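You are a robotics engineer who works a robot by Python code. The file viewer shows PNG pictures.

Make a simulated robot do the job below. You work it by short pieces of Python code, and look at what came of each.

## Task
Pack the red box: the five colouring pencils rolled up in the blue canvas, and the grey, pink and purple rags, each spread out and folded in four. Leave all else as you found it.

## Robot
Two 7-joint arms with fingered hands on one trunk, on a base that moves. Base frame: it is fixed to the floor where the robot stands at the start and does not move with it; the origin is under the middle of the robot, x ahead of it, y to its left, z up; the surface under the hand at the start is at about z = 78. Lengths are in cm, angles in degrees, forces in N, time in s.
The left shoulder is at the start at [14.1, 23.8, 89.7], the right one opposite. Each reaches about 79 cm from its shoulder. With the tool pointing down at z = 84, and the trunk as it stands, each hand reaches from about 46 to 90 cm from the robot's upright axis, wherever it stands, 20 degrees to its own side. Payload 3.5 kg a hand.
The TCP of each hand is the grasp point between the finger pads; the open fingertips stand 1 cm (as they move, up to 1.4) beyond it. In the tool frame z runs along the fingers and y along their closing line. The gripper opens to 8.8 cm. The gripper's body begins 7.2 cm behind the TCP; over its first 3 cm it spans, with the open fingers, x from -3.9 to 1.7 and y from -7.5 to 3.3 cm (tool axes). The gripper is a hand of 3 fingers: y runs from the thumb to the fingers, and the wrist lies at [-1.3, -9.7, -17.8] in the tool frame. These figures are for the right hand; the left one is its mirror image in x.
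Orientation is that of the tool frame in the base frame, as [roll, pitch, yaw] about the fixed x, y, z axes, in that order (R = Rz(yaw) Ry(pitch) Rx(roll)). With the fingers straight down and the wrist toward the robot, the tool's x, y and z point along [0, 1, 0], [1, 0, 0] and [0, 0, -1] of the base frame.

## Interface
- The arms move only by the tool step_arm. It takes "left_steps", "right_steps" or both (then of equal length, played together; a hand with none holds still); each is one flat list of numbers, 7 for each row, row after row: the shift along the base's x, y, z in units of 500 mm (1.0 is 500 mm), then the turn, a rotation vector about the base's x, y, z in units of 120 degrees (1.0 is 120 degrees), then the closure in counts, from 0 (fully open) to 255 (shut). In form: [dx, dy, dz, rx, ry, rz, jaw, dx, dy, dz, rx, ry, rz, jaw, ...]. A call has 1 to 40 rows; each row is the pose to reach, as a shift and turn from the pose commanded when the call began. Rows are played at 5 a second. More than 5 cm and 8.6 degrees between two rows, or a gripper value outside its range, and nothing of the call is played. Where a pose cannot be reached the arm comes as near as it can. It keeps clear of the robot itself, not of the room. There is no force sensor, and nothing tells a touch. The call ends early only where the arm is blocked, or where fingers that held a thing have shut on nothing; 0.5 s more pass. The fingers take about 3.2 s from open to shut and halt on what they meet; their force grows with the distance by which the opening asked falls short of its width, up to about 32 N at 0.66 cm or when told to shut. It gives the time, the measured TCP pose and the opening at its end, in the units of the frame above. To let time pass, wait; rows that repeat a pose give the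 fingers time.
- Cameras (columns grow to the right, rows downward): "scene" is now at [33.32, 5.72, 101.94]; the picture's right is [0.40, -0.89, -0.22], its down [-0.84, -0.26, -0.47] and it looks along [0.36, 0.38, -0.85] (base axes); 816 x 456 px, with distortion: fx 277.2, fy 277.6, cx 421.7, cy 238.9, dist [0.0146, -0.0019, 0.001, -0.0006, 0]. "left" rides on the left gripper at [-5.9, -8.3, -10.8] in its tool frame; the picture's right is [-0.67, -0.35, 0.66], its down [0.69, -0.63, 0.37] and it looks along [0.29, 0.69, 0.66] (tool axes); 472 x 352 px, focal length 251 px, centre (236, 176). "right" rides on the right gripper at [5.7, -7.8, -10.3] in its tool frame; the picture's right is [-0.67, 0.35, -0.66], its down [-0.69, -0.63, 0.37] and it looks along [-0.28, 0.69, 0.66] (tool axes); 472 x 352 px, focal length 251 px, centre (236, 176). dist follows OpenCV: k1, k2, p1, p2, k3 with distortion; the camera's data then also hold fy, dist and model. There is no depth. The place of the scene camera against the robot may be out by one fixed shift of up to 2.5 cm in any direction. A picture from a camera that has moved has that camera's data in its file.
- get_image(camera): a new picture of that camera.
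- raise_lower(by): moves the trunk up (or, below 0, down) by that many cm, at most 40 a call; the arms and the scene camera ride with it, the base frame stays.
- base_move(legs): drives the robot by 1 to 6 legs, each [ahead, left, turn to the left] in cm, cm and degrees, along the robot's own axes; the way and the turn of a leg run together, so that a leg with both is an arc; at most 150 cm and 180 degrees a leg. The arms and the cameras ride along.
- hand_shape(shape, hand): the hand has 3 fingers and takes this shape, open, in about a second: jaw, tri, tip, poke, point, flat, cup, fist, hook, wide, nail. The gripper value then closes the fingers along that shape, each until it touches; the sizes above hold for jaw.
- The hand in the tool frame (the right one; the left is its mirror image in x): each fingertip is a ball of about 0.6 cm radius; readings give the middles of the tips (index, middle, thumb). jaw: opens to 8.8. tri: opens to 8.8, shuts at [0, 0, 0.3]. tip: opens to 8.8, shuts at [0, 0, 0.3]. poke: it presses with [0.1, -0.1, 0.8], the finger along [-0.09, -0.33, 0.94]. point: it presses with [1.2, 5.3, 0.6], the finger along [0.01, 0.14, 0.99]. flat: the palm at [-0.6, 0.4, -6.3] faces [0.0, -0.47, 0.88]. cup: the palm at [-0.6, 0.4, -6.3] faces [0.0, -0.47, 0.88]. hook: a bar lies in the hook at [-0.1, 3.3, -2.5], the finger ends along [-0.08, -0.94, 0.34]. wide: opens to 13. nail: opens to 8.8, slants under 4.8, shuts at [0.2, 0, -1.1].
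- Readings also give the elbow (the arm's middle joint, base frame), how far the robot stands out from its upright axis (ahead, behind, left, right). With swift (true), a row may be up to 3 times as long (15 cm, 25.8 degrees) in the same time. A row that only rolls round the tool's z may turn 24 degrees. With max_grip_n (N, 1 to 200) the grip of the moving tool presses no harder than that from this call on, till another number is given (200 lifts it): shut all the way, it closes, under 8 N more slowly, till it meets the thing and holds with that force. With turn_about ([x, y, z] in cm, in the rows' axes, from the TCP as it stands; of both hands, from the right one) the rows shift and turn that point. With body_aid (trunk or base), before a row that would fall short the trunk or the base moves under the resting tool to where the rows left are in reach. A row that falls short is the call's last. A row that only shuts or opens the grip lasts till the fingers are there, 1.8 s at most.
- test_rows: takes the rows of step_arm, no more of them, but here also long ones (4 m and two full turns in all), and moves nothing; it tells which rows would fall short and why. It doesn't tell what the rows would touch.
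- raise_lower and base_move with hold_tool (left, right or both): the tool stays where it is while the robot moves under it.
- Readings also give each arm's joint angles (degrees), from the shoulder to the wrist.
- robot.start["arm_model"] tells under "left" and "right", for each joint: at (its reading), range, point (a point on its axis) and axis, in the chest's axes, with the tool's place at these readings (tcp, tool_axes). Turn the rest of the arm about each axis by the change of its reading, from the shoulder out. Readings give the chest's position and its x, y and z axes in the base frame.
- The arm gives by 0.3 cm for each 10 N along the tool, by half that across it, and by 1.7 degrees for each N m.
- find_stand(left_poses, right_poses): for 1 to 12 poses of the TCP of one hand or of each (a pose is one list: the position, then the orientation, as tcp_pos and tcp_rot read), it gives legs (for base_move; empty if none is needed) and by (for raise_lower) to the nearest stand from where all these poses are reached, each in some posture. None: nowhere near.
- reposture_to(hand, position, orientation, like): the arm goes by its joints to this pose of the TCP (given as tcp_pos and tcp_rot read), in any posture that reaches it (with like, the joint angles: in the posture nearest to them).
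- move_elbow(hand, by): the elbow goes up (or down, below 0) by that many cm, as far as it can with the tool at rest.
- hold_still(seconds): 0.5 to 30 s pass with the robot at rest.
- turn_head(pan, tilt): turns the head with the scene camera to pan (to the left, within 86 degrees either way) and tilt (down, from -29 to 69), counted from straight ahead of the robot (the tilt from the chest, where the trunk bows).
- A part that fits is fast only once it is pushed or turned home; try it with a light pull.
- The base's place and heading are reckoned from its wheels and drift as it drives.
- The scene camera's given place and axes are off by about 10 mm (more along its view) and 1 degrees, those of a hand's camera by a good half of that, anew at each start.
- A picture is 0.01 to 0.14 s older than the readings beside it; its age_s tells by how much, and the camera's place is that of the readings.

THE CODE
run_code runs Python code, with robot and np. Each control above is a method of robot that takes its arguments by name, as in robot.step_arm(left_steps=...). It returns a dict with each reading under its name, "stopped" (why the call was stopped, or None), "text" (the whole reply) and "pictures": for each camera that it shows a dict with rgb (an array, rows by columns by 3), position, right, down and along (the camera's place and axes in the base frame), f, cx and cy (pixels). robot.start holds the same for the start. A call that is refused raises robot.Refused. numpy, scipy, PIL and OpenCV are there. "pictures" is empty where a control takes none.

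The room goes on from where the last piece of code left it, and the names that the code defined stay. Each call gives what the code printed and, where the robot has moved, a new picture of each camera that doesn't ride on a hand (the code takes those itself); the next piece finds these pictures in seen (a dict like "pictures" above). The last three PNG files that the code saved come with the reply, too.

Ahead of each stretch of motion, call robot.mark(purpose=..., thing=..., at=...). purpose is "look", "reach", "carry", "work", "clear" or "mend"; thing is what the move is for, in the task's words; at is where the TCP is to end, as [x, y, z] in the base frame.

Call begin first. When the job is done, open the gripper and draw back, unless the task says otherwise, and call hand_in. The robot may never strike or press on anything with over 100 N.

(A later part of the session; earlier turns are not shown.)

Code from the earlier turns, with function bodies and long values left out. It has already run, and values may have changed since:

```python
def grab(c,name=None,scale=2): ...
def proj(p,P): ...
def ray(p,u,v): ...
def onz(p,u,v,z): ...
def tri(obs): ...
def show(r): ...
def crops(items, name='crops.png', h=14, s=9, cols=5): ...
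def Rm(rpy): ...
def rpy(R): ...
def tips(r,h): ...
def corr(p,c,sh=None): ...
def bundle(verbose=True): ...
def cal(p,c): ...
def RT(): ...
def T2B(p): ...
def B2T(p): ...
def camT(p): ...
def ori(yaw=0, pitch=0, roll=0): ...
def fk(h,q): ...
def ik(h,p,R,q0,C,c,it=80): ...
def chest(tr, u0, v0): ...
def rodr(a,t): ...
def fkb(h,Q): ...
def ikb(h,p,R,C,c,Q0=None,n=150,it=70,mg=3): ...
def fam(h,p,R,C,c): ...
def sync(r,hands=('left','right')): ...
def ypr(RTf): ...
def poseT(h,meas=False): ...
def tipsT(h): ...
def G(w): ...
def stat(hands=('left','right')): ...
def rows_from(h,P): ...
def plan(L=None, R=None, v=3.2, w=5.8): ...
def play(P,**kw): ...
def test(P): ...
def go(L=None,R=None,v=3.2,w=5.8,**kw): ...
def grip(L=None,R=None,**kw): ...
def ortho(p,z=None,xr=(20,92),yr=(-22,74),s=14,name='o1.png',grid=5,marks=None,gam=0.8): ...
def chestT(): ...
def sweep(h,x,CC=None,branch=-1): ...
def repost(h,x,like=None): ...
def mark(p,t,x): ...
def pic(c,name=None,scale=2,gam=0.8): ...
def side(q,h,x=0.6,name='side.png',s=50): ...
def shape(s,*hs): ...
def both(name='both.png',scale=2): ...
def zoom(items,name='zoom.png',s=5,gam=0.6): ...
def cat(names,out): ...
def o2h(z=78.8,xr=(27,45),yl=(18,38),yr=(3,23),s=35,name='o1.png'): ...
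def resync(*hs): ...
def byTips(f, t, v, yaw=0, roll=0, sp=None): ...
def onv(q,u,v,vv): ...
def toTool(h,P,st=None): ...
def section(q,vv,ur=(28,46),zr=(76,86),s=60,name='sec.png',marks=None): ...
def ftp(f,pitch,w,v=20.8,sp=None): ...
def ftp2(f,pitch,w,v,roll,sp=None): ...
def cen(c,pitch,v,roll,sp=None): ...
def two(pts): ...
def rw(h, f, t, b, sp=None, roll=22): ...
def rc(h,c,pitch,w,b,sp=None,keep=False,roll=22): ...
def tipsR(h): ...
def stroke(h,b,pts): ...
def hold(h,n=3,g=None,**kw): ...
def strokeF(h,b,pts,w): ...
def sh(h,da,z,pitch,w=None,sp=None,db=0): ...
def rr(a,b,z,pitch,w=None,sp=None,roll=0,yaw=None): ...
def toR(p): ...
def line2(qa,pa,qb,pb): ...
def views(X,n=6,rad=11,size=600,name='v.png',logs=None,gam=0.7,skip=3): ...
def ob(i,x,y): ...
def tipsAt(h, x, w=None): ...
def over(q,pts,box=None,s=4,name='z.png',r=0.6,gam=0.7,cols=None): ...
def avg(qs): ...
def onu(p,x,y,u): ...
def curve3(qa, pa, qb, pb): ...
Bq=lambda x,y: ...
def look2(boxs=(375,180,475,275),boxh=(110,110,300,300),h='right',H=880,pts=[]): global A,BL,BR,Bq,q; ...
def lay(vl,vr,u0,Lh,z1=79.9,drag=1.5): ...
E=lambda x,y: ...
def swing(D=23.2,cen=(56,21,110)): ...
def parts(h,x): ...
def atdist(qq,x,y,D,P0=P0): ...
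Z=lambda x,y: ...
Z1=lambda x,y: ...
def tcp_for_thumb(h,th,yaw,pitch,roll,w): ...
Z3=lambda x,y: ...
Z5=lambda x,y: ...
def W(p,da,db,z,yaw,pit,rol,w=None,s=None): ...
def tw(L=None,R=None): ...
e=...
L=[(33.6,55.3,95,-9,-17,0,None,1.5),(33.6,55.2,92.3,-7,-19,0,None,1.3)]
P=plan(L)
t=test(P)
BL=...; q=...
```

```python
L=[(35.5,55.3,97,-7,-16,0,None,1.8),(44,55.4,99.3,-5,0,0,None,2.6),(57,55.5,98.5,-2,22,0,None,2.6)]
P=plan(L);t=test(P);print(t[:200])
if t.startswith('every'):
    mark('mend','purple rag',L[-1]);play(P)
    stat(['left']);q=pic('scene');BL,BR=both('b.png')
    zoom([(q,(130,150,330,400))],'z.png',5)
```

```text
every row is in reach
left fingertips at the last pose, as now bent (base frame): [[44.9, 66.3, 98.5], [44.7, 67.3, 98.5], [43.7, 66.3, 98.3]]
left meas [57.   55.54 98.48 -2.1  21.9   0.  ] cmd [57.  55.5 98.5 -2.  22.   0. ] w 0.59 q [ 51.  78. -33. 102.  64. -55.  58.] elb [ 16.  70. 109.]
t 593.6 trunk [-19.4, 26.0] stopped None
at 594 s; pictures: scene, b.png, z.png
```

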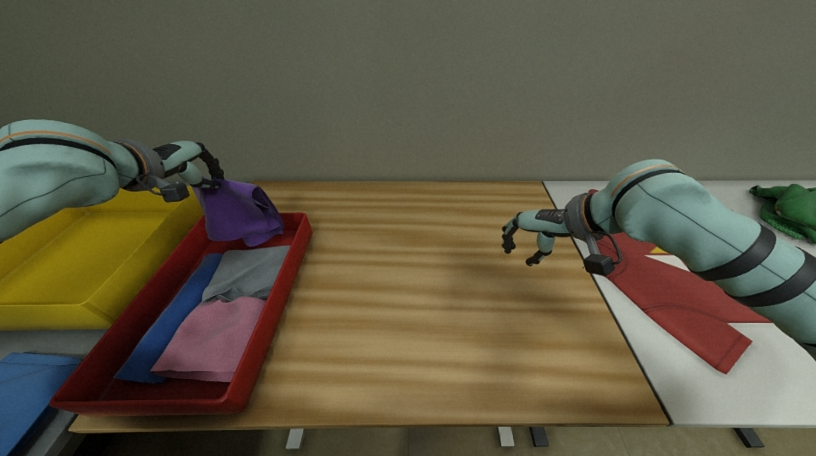

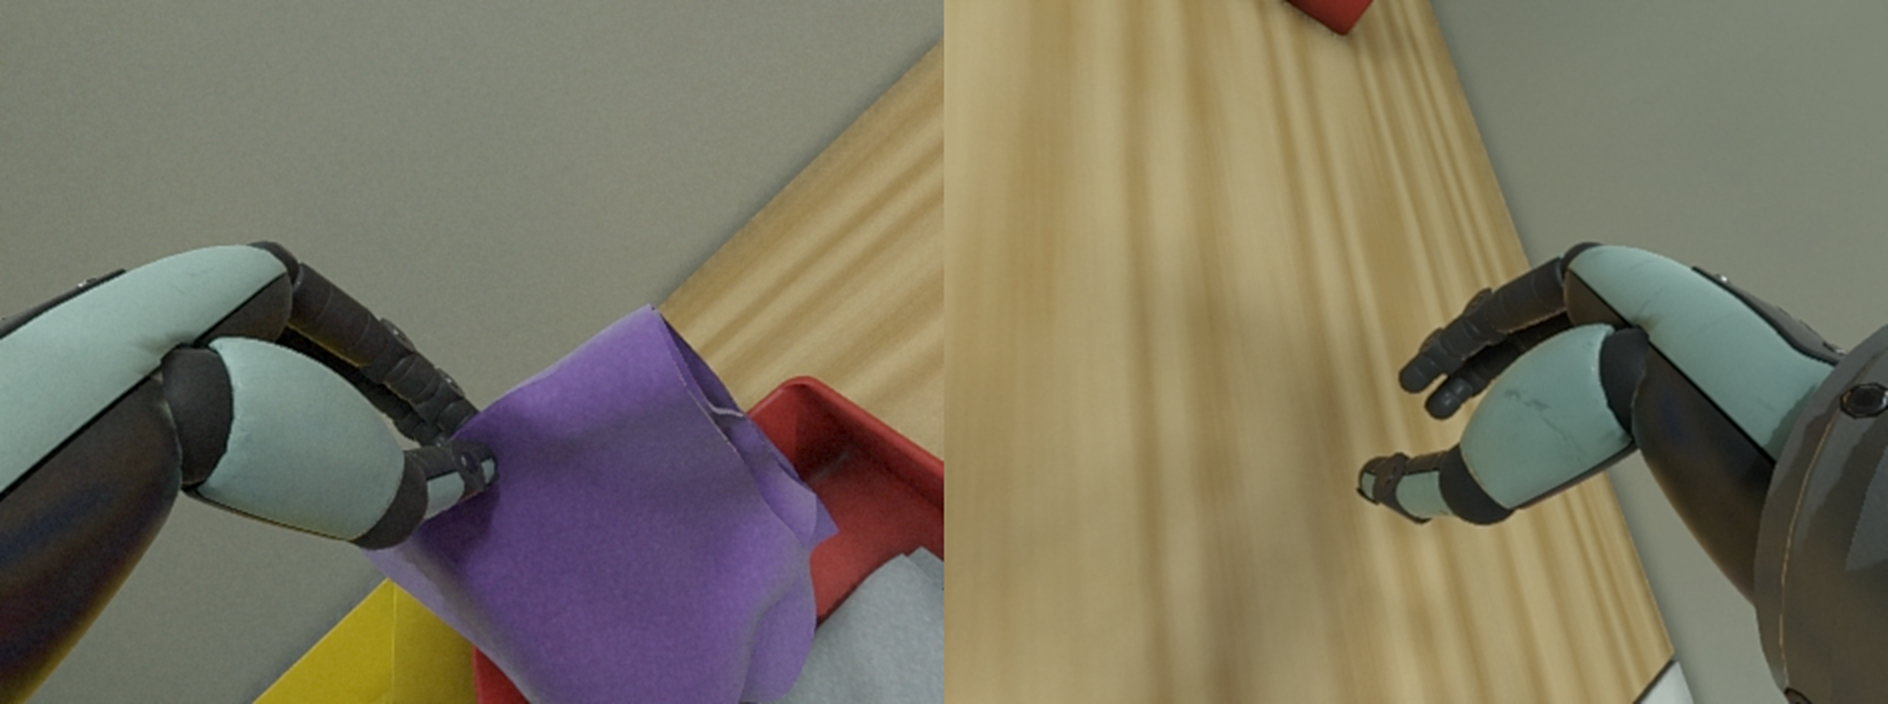

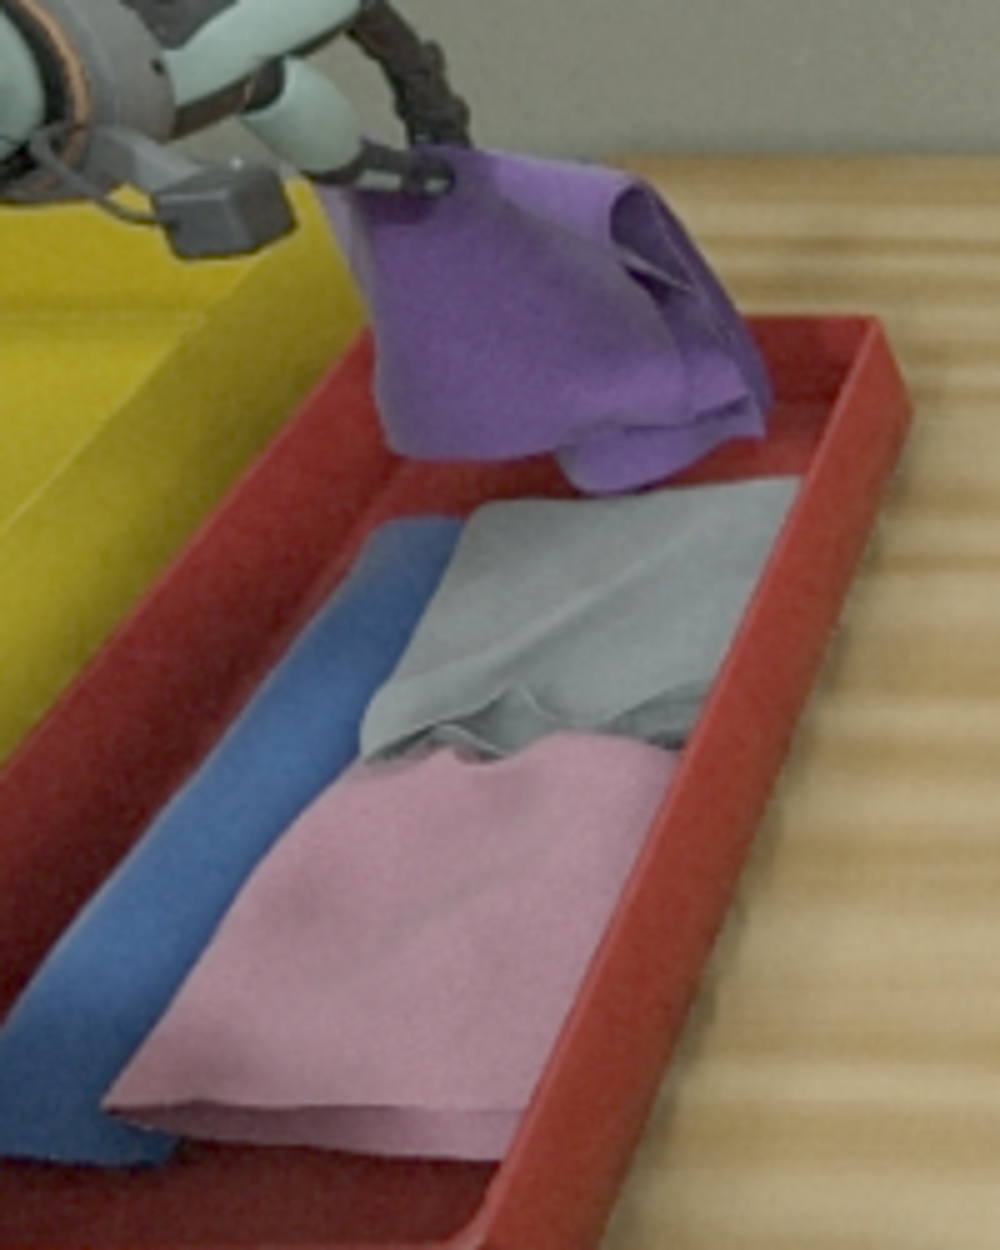

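```python
zoom([(BL,(290,140,472,352)),(q,(195,170,300,260))],'z.png',6)
print(tri([(q,283,237.4),(BL,418,265)]))
print(tri([(q,252,248.4),(BL,395,346)]))
print(tri([(q,256,185.5),(BL,327,153)]))
print(tri([(q,267.5,234.6),(BL,404,274)]))
for z in(83,84,85,86,87):print(z,onz(q,211,241,z),onz(q,235,241,z))
print(np.round(q['position'],1),np.round(BL['position'],1))
```

```text
(array([58.84, 50.39, 82.54]), [0.12742643206189766, 0.12742643206192059])
(array([55.02, 55.61, 82.99]), [0.039987740767562466, 0.039987740767564006])
(array([56.92, 49.27, 97.83]), [0.11175262140511434, 0.11175262140510084])
(array([56.54, 51.53, 86.03]), [0.3299428458627686, 0.3299428458627504])
83 [57.25 65.45 83.  ] [57.21 60.23 83.  ]
84 [56.3  64.43 84.  ] [56.25 59.33 84.  ]
85 [55.34 63.41 85.  ] [55.3  58.42 85.  ]
86 [54.39 62.39 86.  ] [54.35 57.52 86.  ]
87 [53.44 61.38 87.  ] [53.4  56.62 87.  ]
[ 14.3  19.5 128.1] [ 45.   50.  105.2]
at 594 s; pictures: z.png
```

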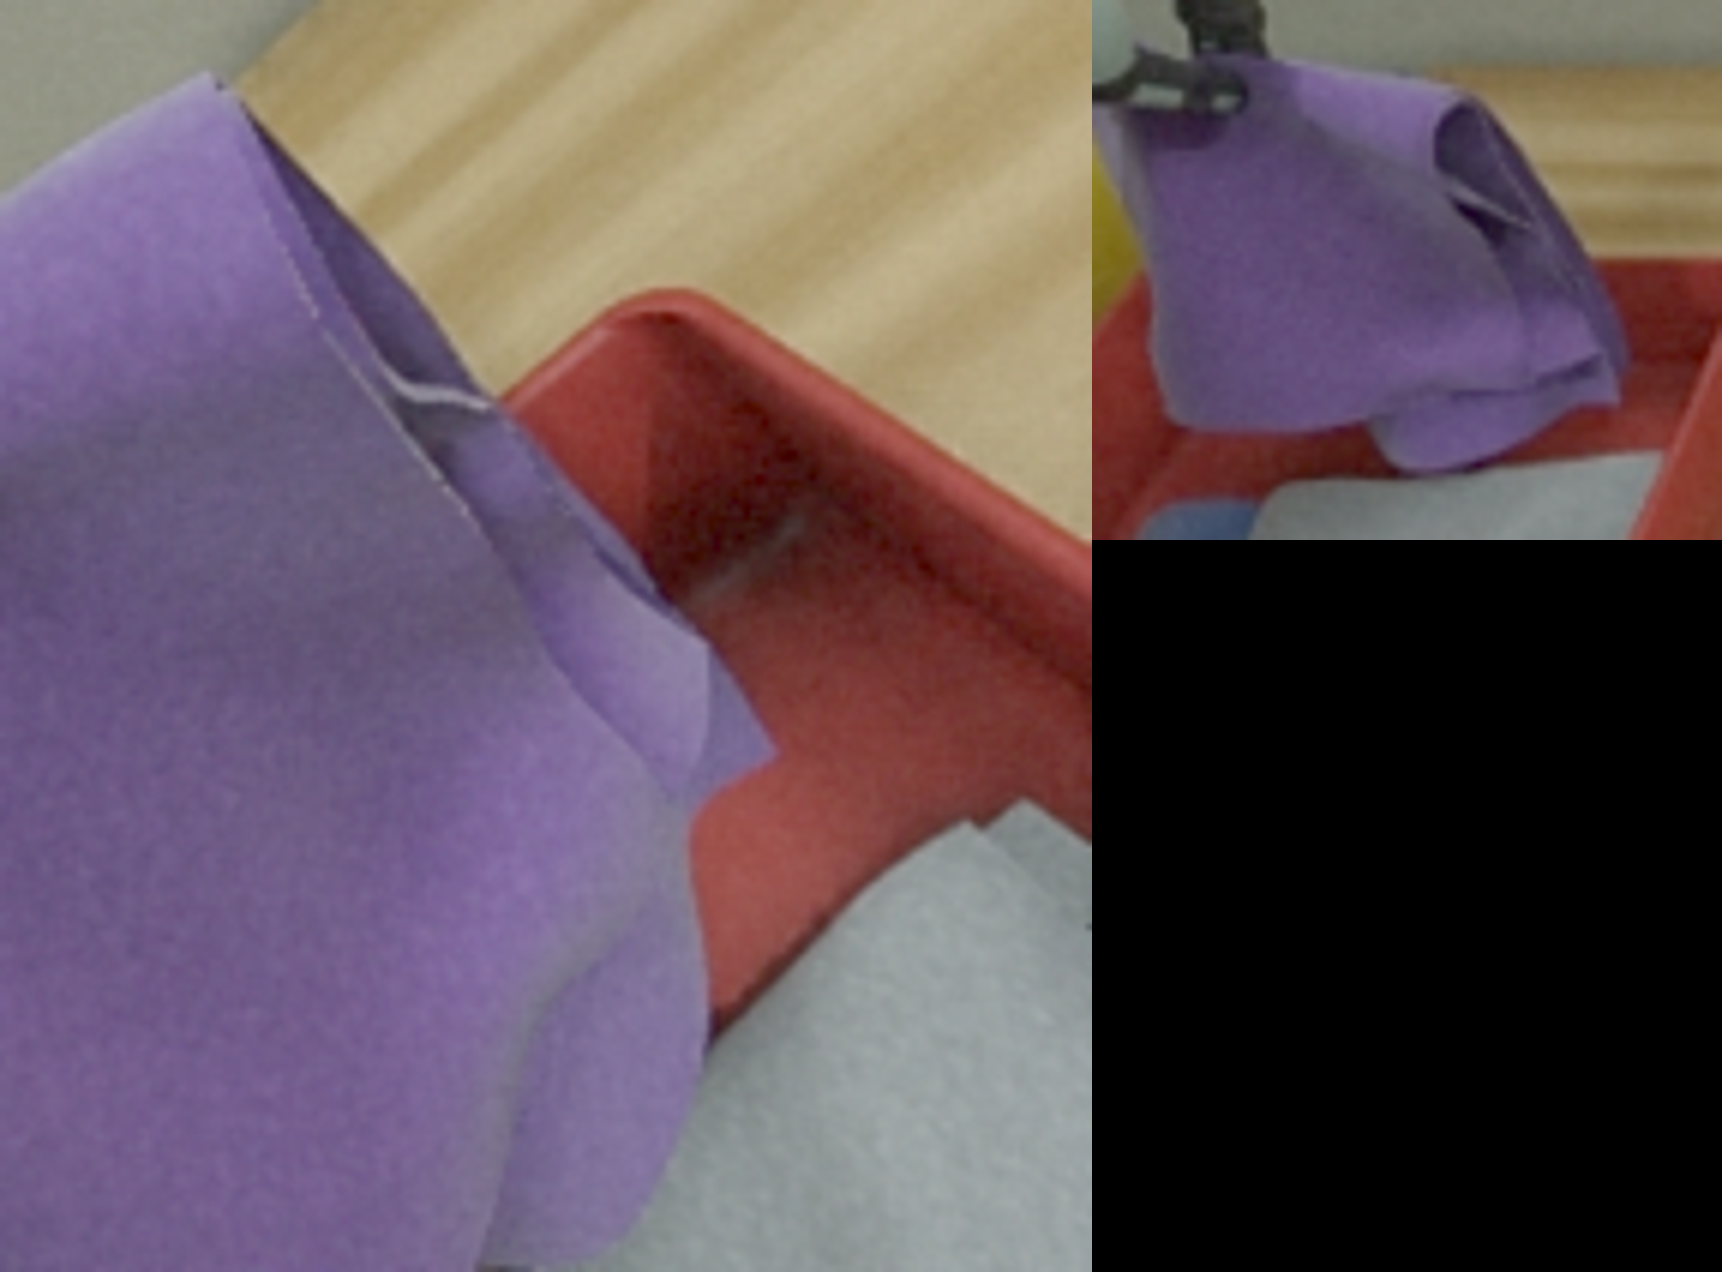

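```python
L=[(62,55.5,100.6,-1,25,0,None,2.4),(68,55.5,100.2,0,28,0,None,2.2),(67,55.5,97,0,30,0,None,1.8),(61.5,55.5,93.5,0,32,0,None,2.0),(56,55.4,89,0,33,0,None,2.0),(52.5,55.4,86.3,0,33,0,None,1.6)]
P=plan(L);t=test(P);print(t[:300])
print(tw(L+[(48.3,55.3,82.5,0,30,0),(46,55.3,82.5,0,10,0)]))
if t.startswith('every'):
    mark('carry','purple rag',L[-1]);play(P)
    stat(['left']);q=pic('scene');BL,BR=both('b.png')
    zoom([(q,(160,180,330,330))],'z.png',7)
```

```text
every row is in reach
left fingertips at the last pose, as now bent (base frame): [[40.5, 65.3, 86.5], [40.3, 66.3, 86.5], [39.3, 65.3, 86.1]]
every row is in reach

left meas [52.43 55.45 86.34  0.27 33.1  -0.12] cmd [52.5 55.4 86.3  0.  33.  -0. ] w 0.59 q [ 20.  63. -19. 110.  19. -43.  71.] elb [ 9. 69. 97.]
t 598.4 trunk [-19.4, 26.0] stopped None
at 599 s; pictures: scene, b.png, z.png
```

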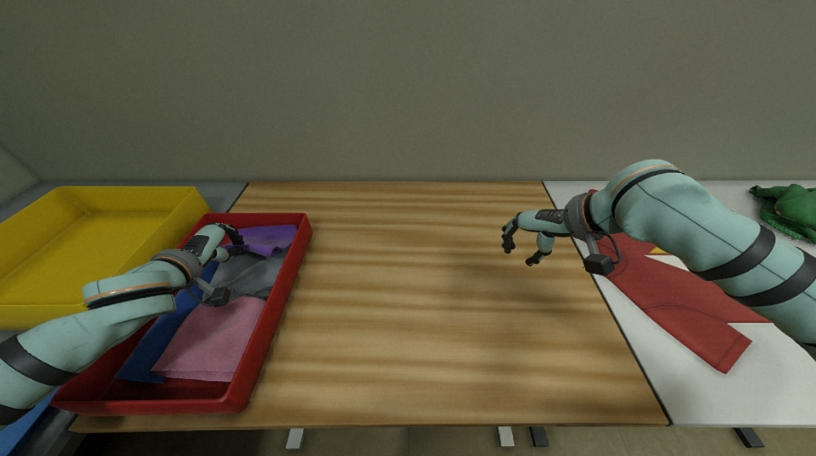

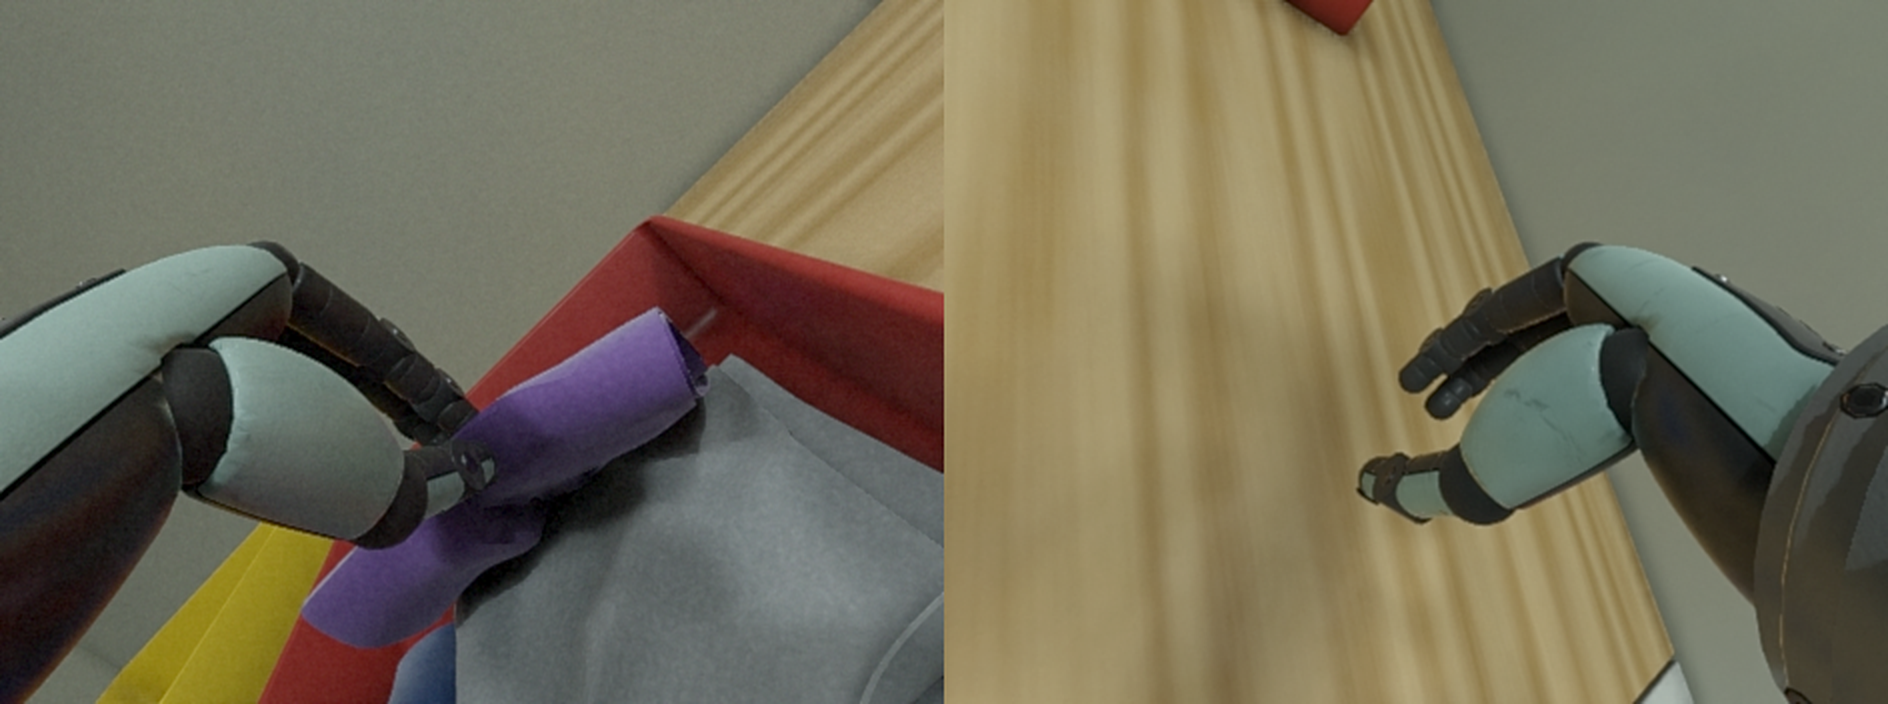

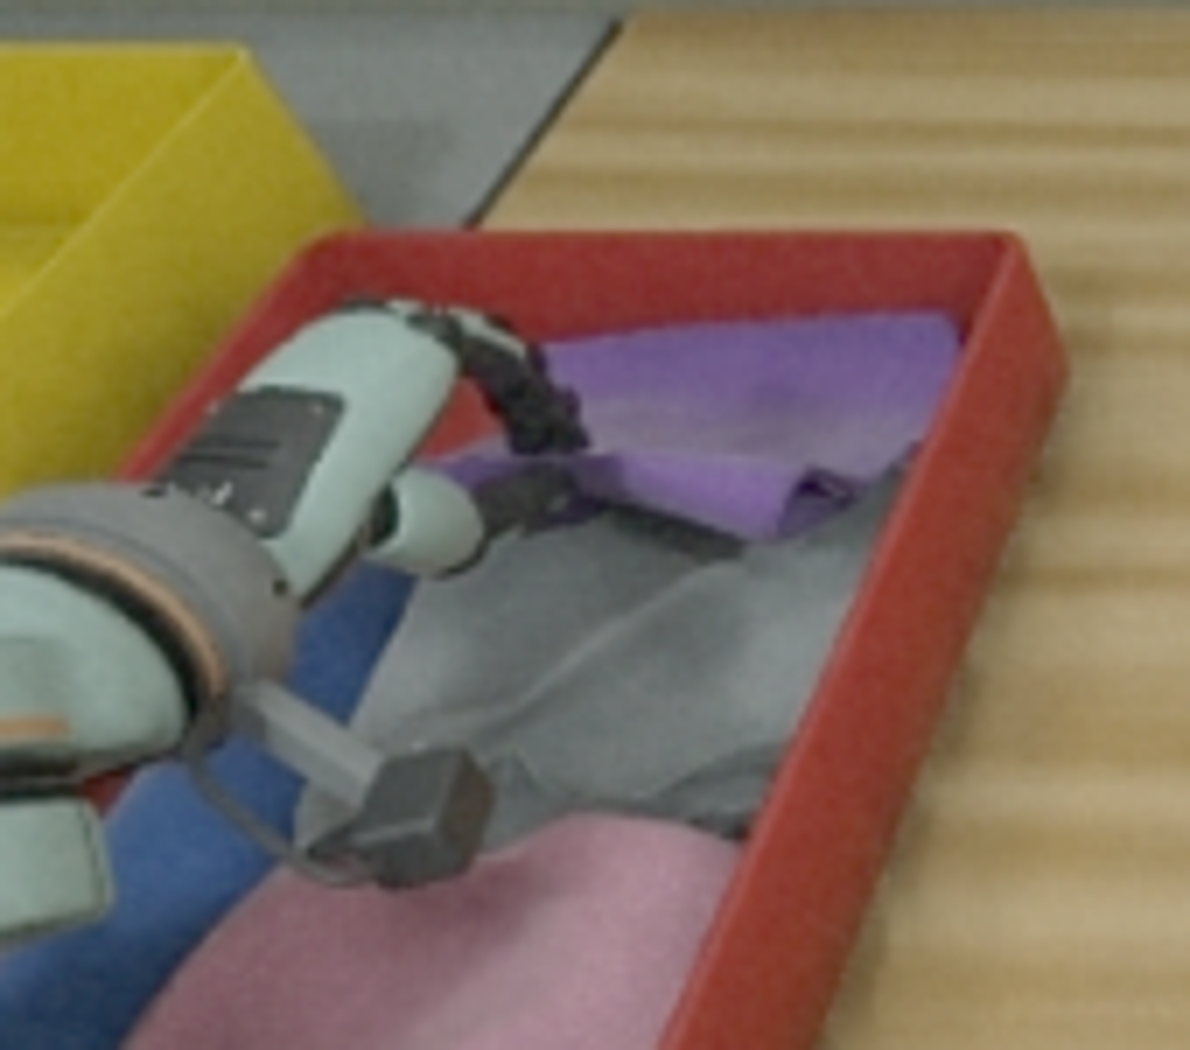

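```python
L=[(50,55.3,84.3,0,32,0,None,1.4),(48.6,55.2,82.7,0,30,0,None,1.2)]
P=plan(L);t=test(P);print(t[:100])
if t.startswith('every'):
    mark('carry','purple rag',L[-1]);play(P)
    stat(['left']);q=pic('scene');BL,BR=both('b.png')
    zoom([(q,(160,180,330,330))],'z.png',7)
    ortho(q,z=81,xr=(36,68),yr=(44,72),s=30,name='o1.png',marks=list(tipsT('left')))
```

```text
every row is in reach
left fingertips at the last pose, as now bent (base frame): [[36.7, 64.3, 82.8
left meas [48.57 55.27 82.72  0.32 30.1  -0.23] cmd [48.6 55.2 82.7 -0.  30.  -0. ] w 0.59 q [ 12.  62. -17. 113.  16. -44.  72.] elb [ 5. 69. 96.]
t 600.0 trunk [-19.4, 26.0] stopped None
at 600 s; pictures: scene, b.png, z.png, o1.png
```

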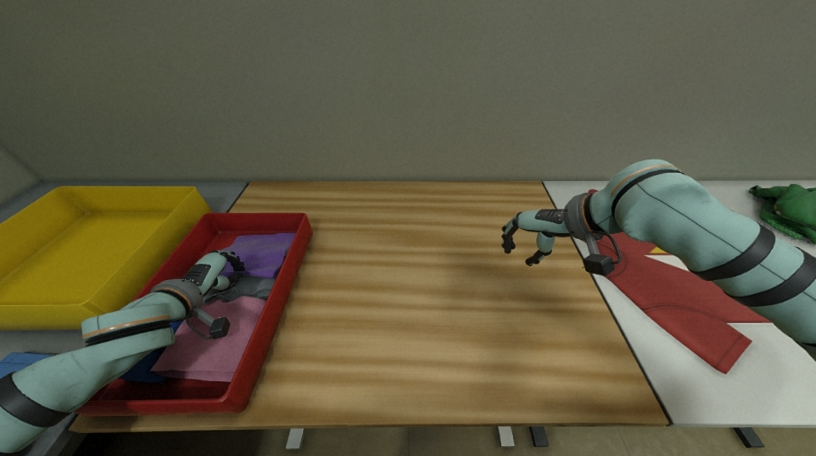

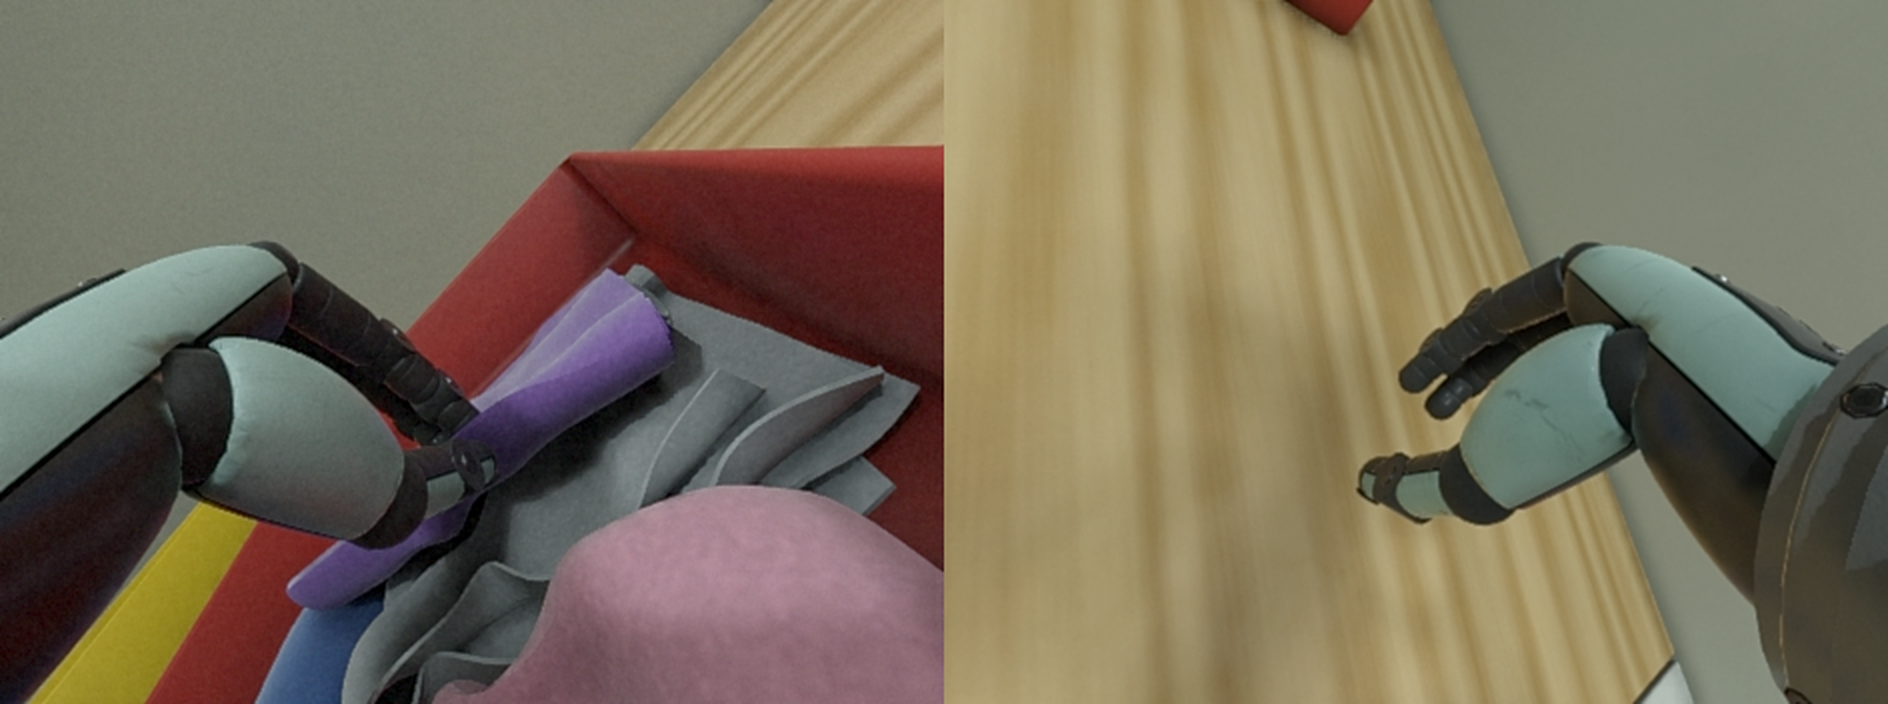

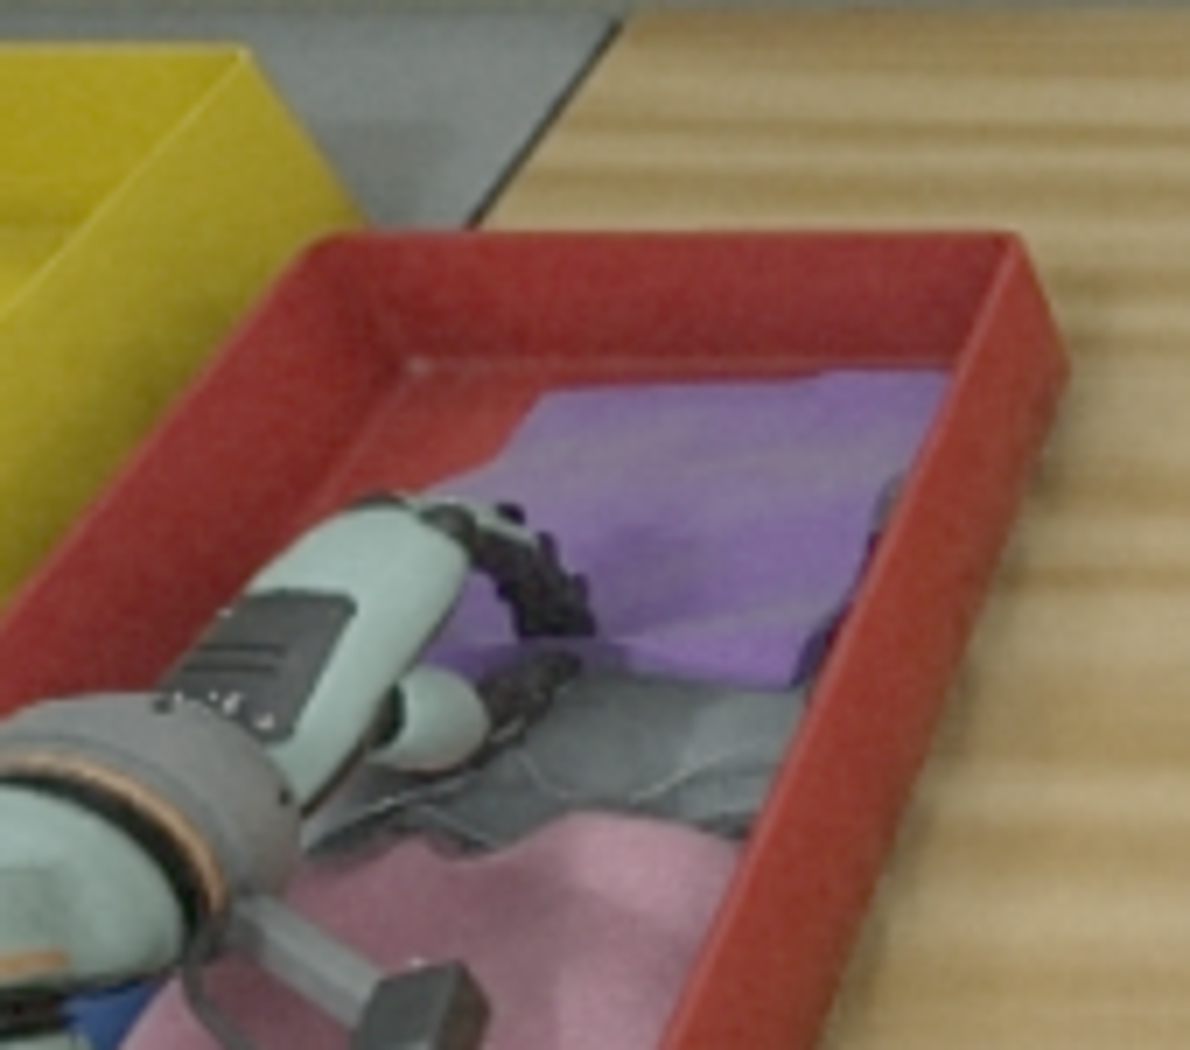

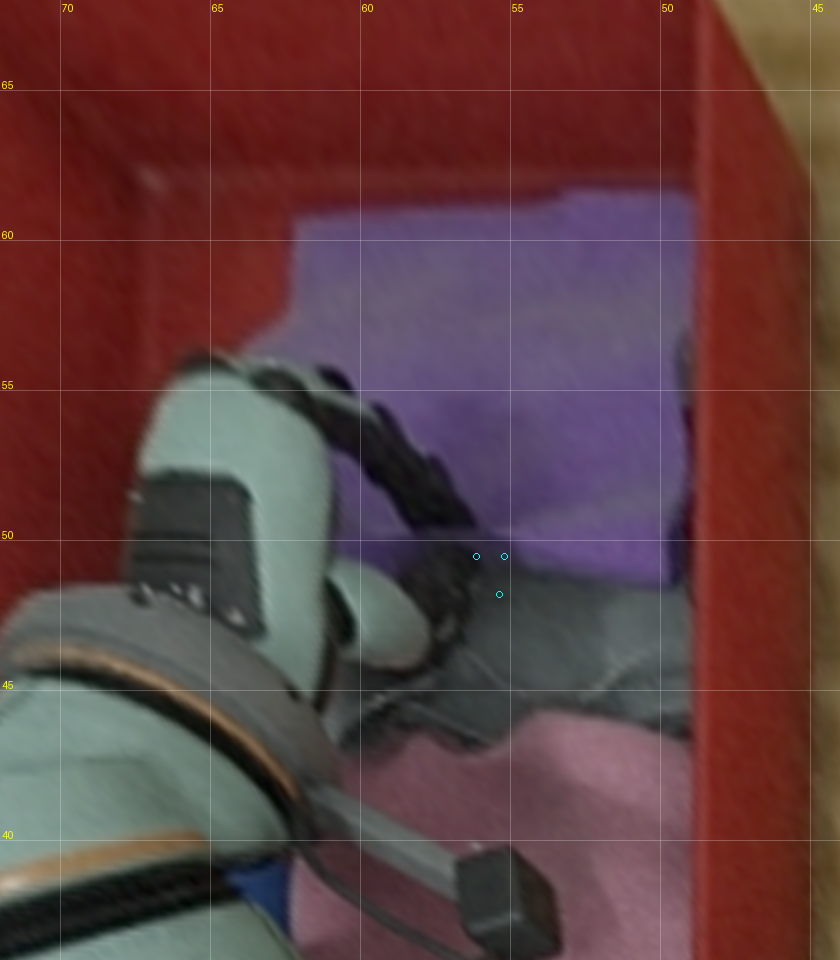

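```python
def fin(u,v,z,yaw,pit,rol,w,s=1.2):
    # waypoint that puts the mean of the two fingertips at (u,v,z)
    t=tipsAt('left',(0,0,0,yaw,pit,rol,w));m=t[:2].mean(0)
    return (round(u-m[0],2),round(v-m[1],2),round(z-m[2],2),yaw,pit,rol,w,s)
L=[(48.4,55.2,82.8,0,25,0,2.0,1.2),fin(48.8,55.4,82.5,0,10,0,2.4),fin(47.2,55.4,82.3,0,-2,0,3.0),fin(47,55,84,0,-8,0,4.2,1.6),fin(47.5,53.5,86,0,-12,0,5.5,1.8)]
for l in L:print(l,tipsAt('left',l).round(1).tolist())
P=plan(L);t=test(P);print(t[:100])
if t.startswith('every'):
    mark('clear','purple rag',L[-1]);play(P)
    stat(['left']);print(tipsT('left'));q=pic('scene');BL0=BL;BL,BR=both('b.png')
    zoom([(BL,(200,40,472,330))],'z.png',5)
    ortho(BL,z=80.5,xr=(38,66),yr=(44,68),s=36,name='oL.png',marks=list(tipsT('left')));ortho(q,z=80.5,xr=(38,66),yr=(44,68),s=36,name='oR.png');cat(['oL.png','oR.png'],'o1.png')
```

```text
(48.4, 55.2, 82.8, 0, 25, 0, 2.0, 1.2) [[50.0, 54.7, 83.2], [50.0, 56.2, 83.2], [47.0, 55.2, 81.9]]
(np.float64(46.98), np.float64(55.18), np.float64(82.47), 0, 10, 0, 2.4, 1.2) [[48.8, 54.7, 82.5], [48.8, 56.1, 82.5], [45.2, 55.2, 81.9]]
(np.float64(45.11), np.float64(55.18), np.float64(82.66), 0, -2, 0, 3.0, 1.2) [[47.2, 54.7, 82.3], [47.2, 56.1, 82.3], [43.0, 55.2, 82.5]]
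(np.float64(44.37), np.float64(54.78), np.float64(84.66), 0, -8, 0, 4.2, 1.6) [[47.0, 54.3, 84.0], [47.0, 55.7, 84.0], [41.6, 54.8, 84.8]]
(np.float64(44.28), np.float64(53.28), np.float64(86.98), 0, -12, 0, 5.5, 1.8) [[47.5, 52.8, 86.0], [47.5, 54.2, 86.0], [40.9, 53.3, 87.4]]
every row is in reach
left fingertips at the last pose, as now bent (base frame): [[32.8, 61.5, 86.5
left meas [ 44.21  53.36  87.04  -0.   -12.1   -0.  ] cmd [ 44.28  53.28  86.98   0.   -12.     0.  ] w 5.42 q [ 45.  78. -36. 111.  90. -84.  67.] elb [ 14.  71. 107.]
t 603.4 trunk [-19.4, 26.0] stopped None
[[47.39 52.83 85.91]
 [47.33 54.27 86.05]
 [40.94 53.32 87.44]]
at 603 s; pictures: scene, b.png, z.png, o1.png
```

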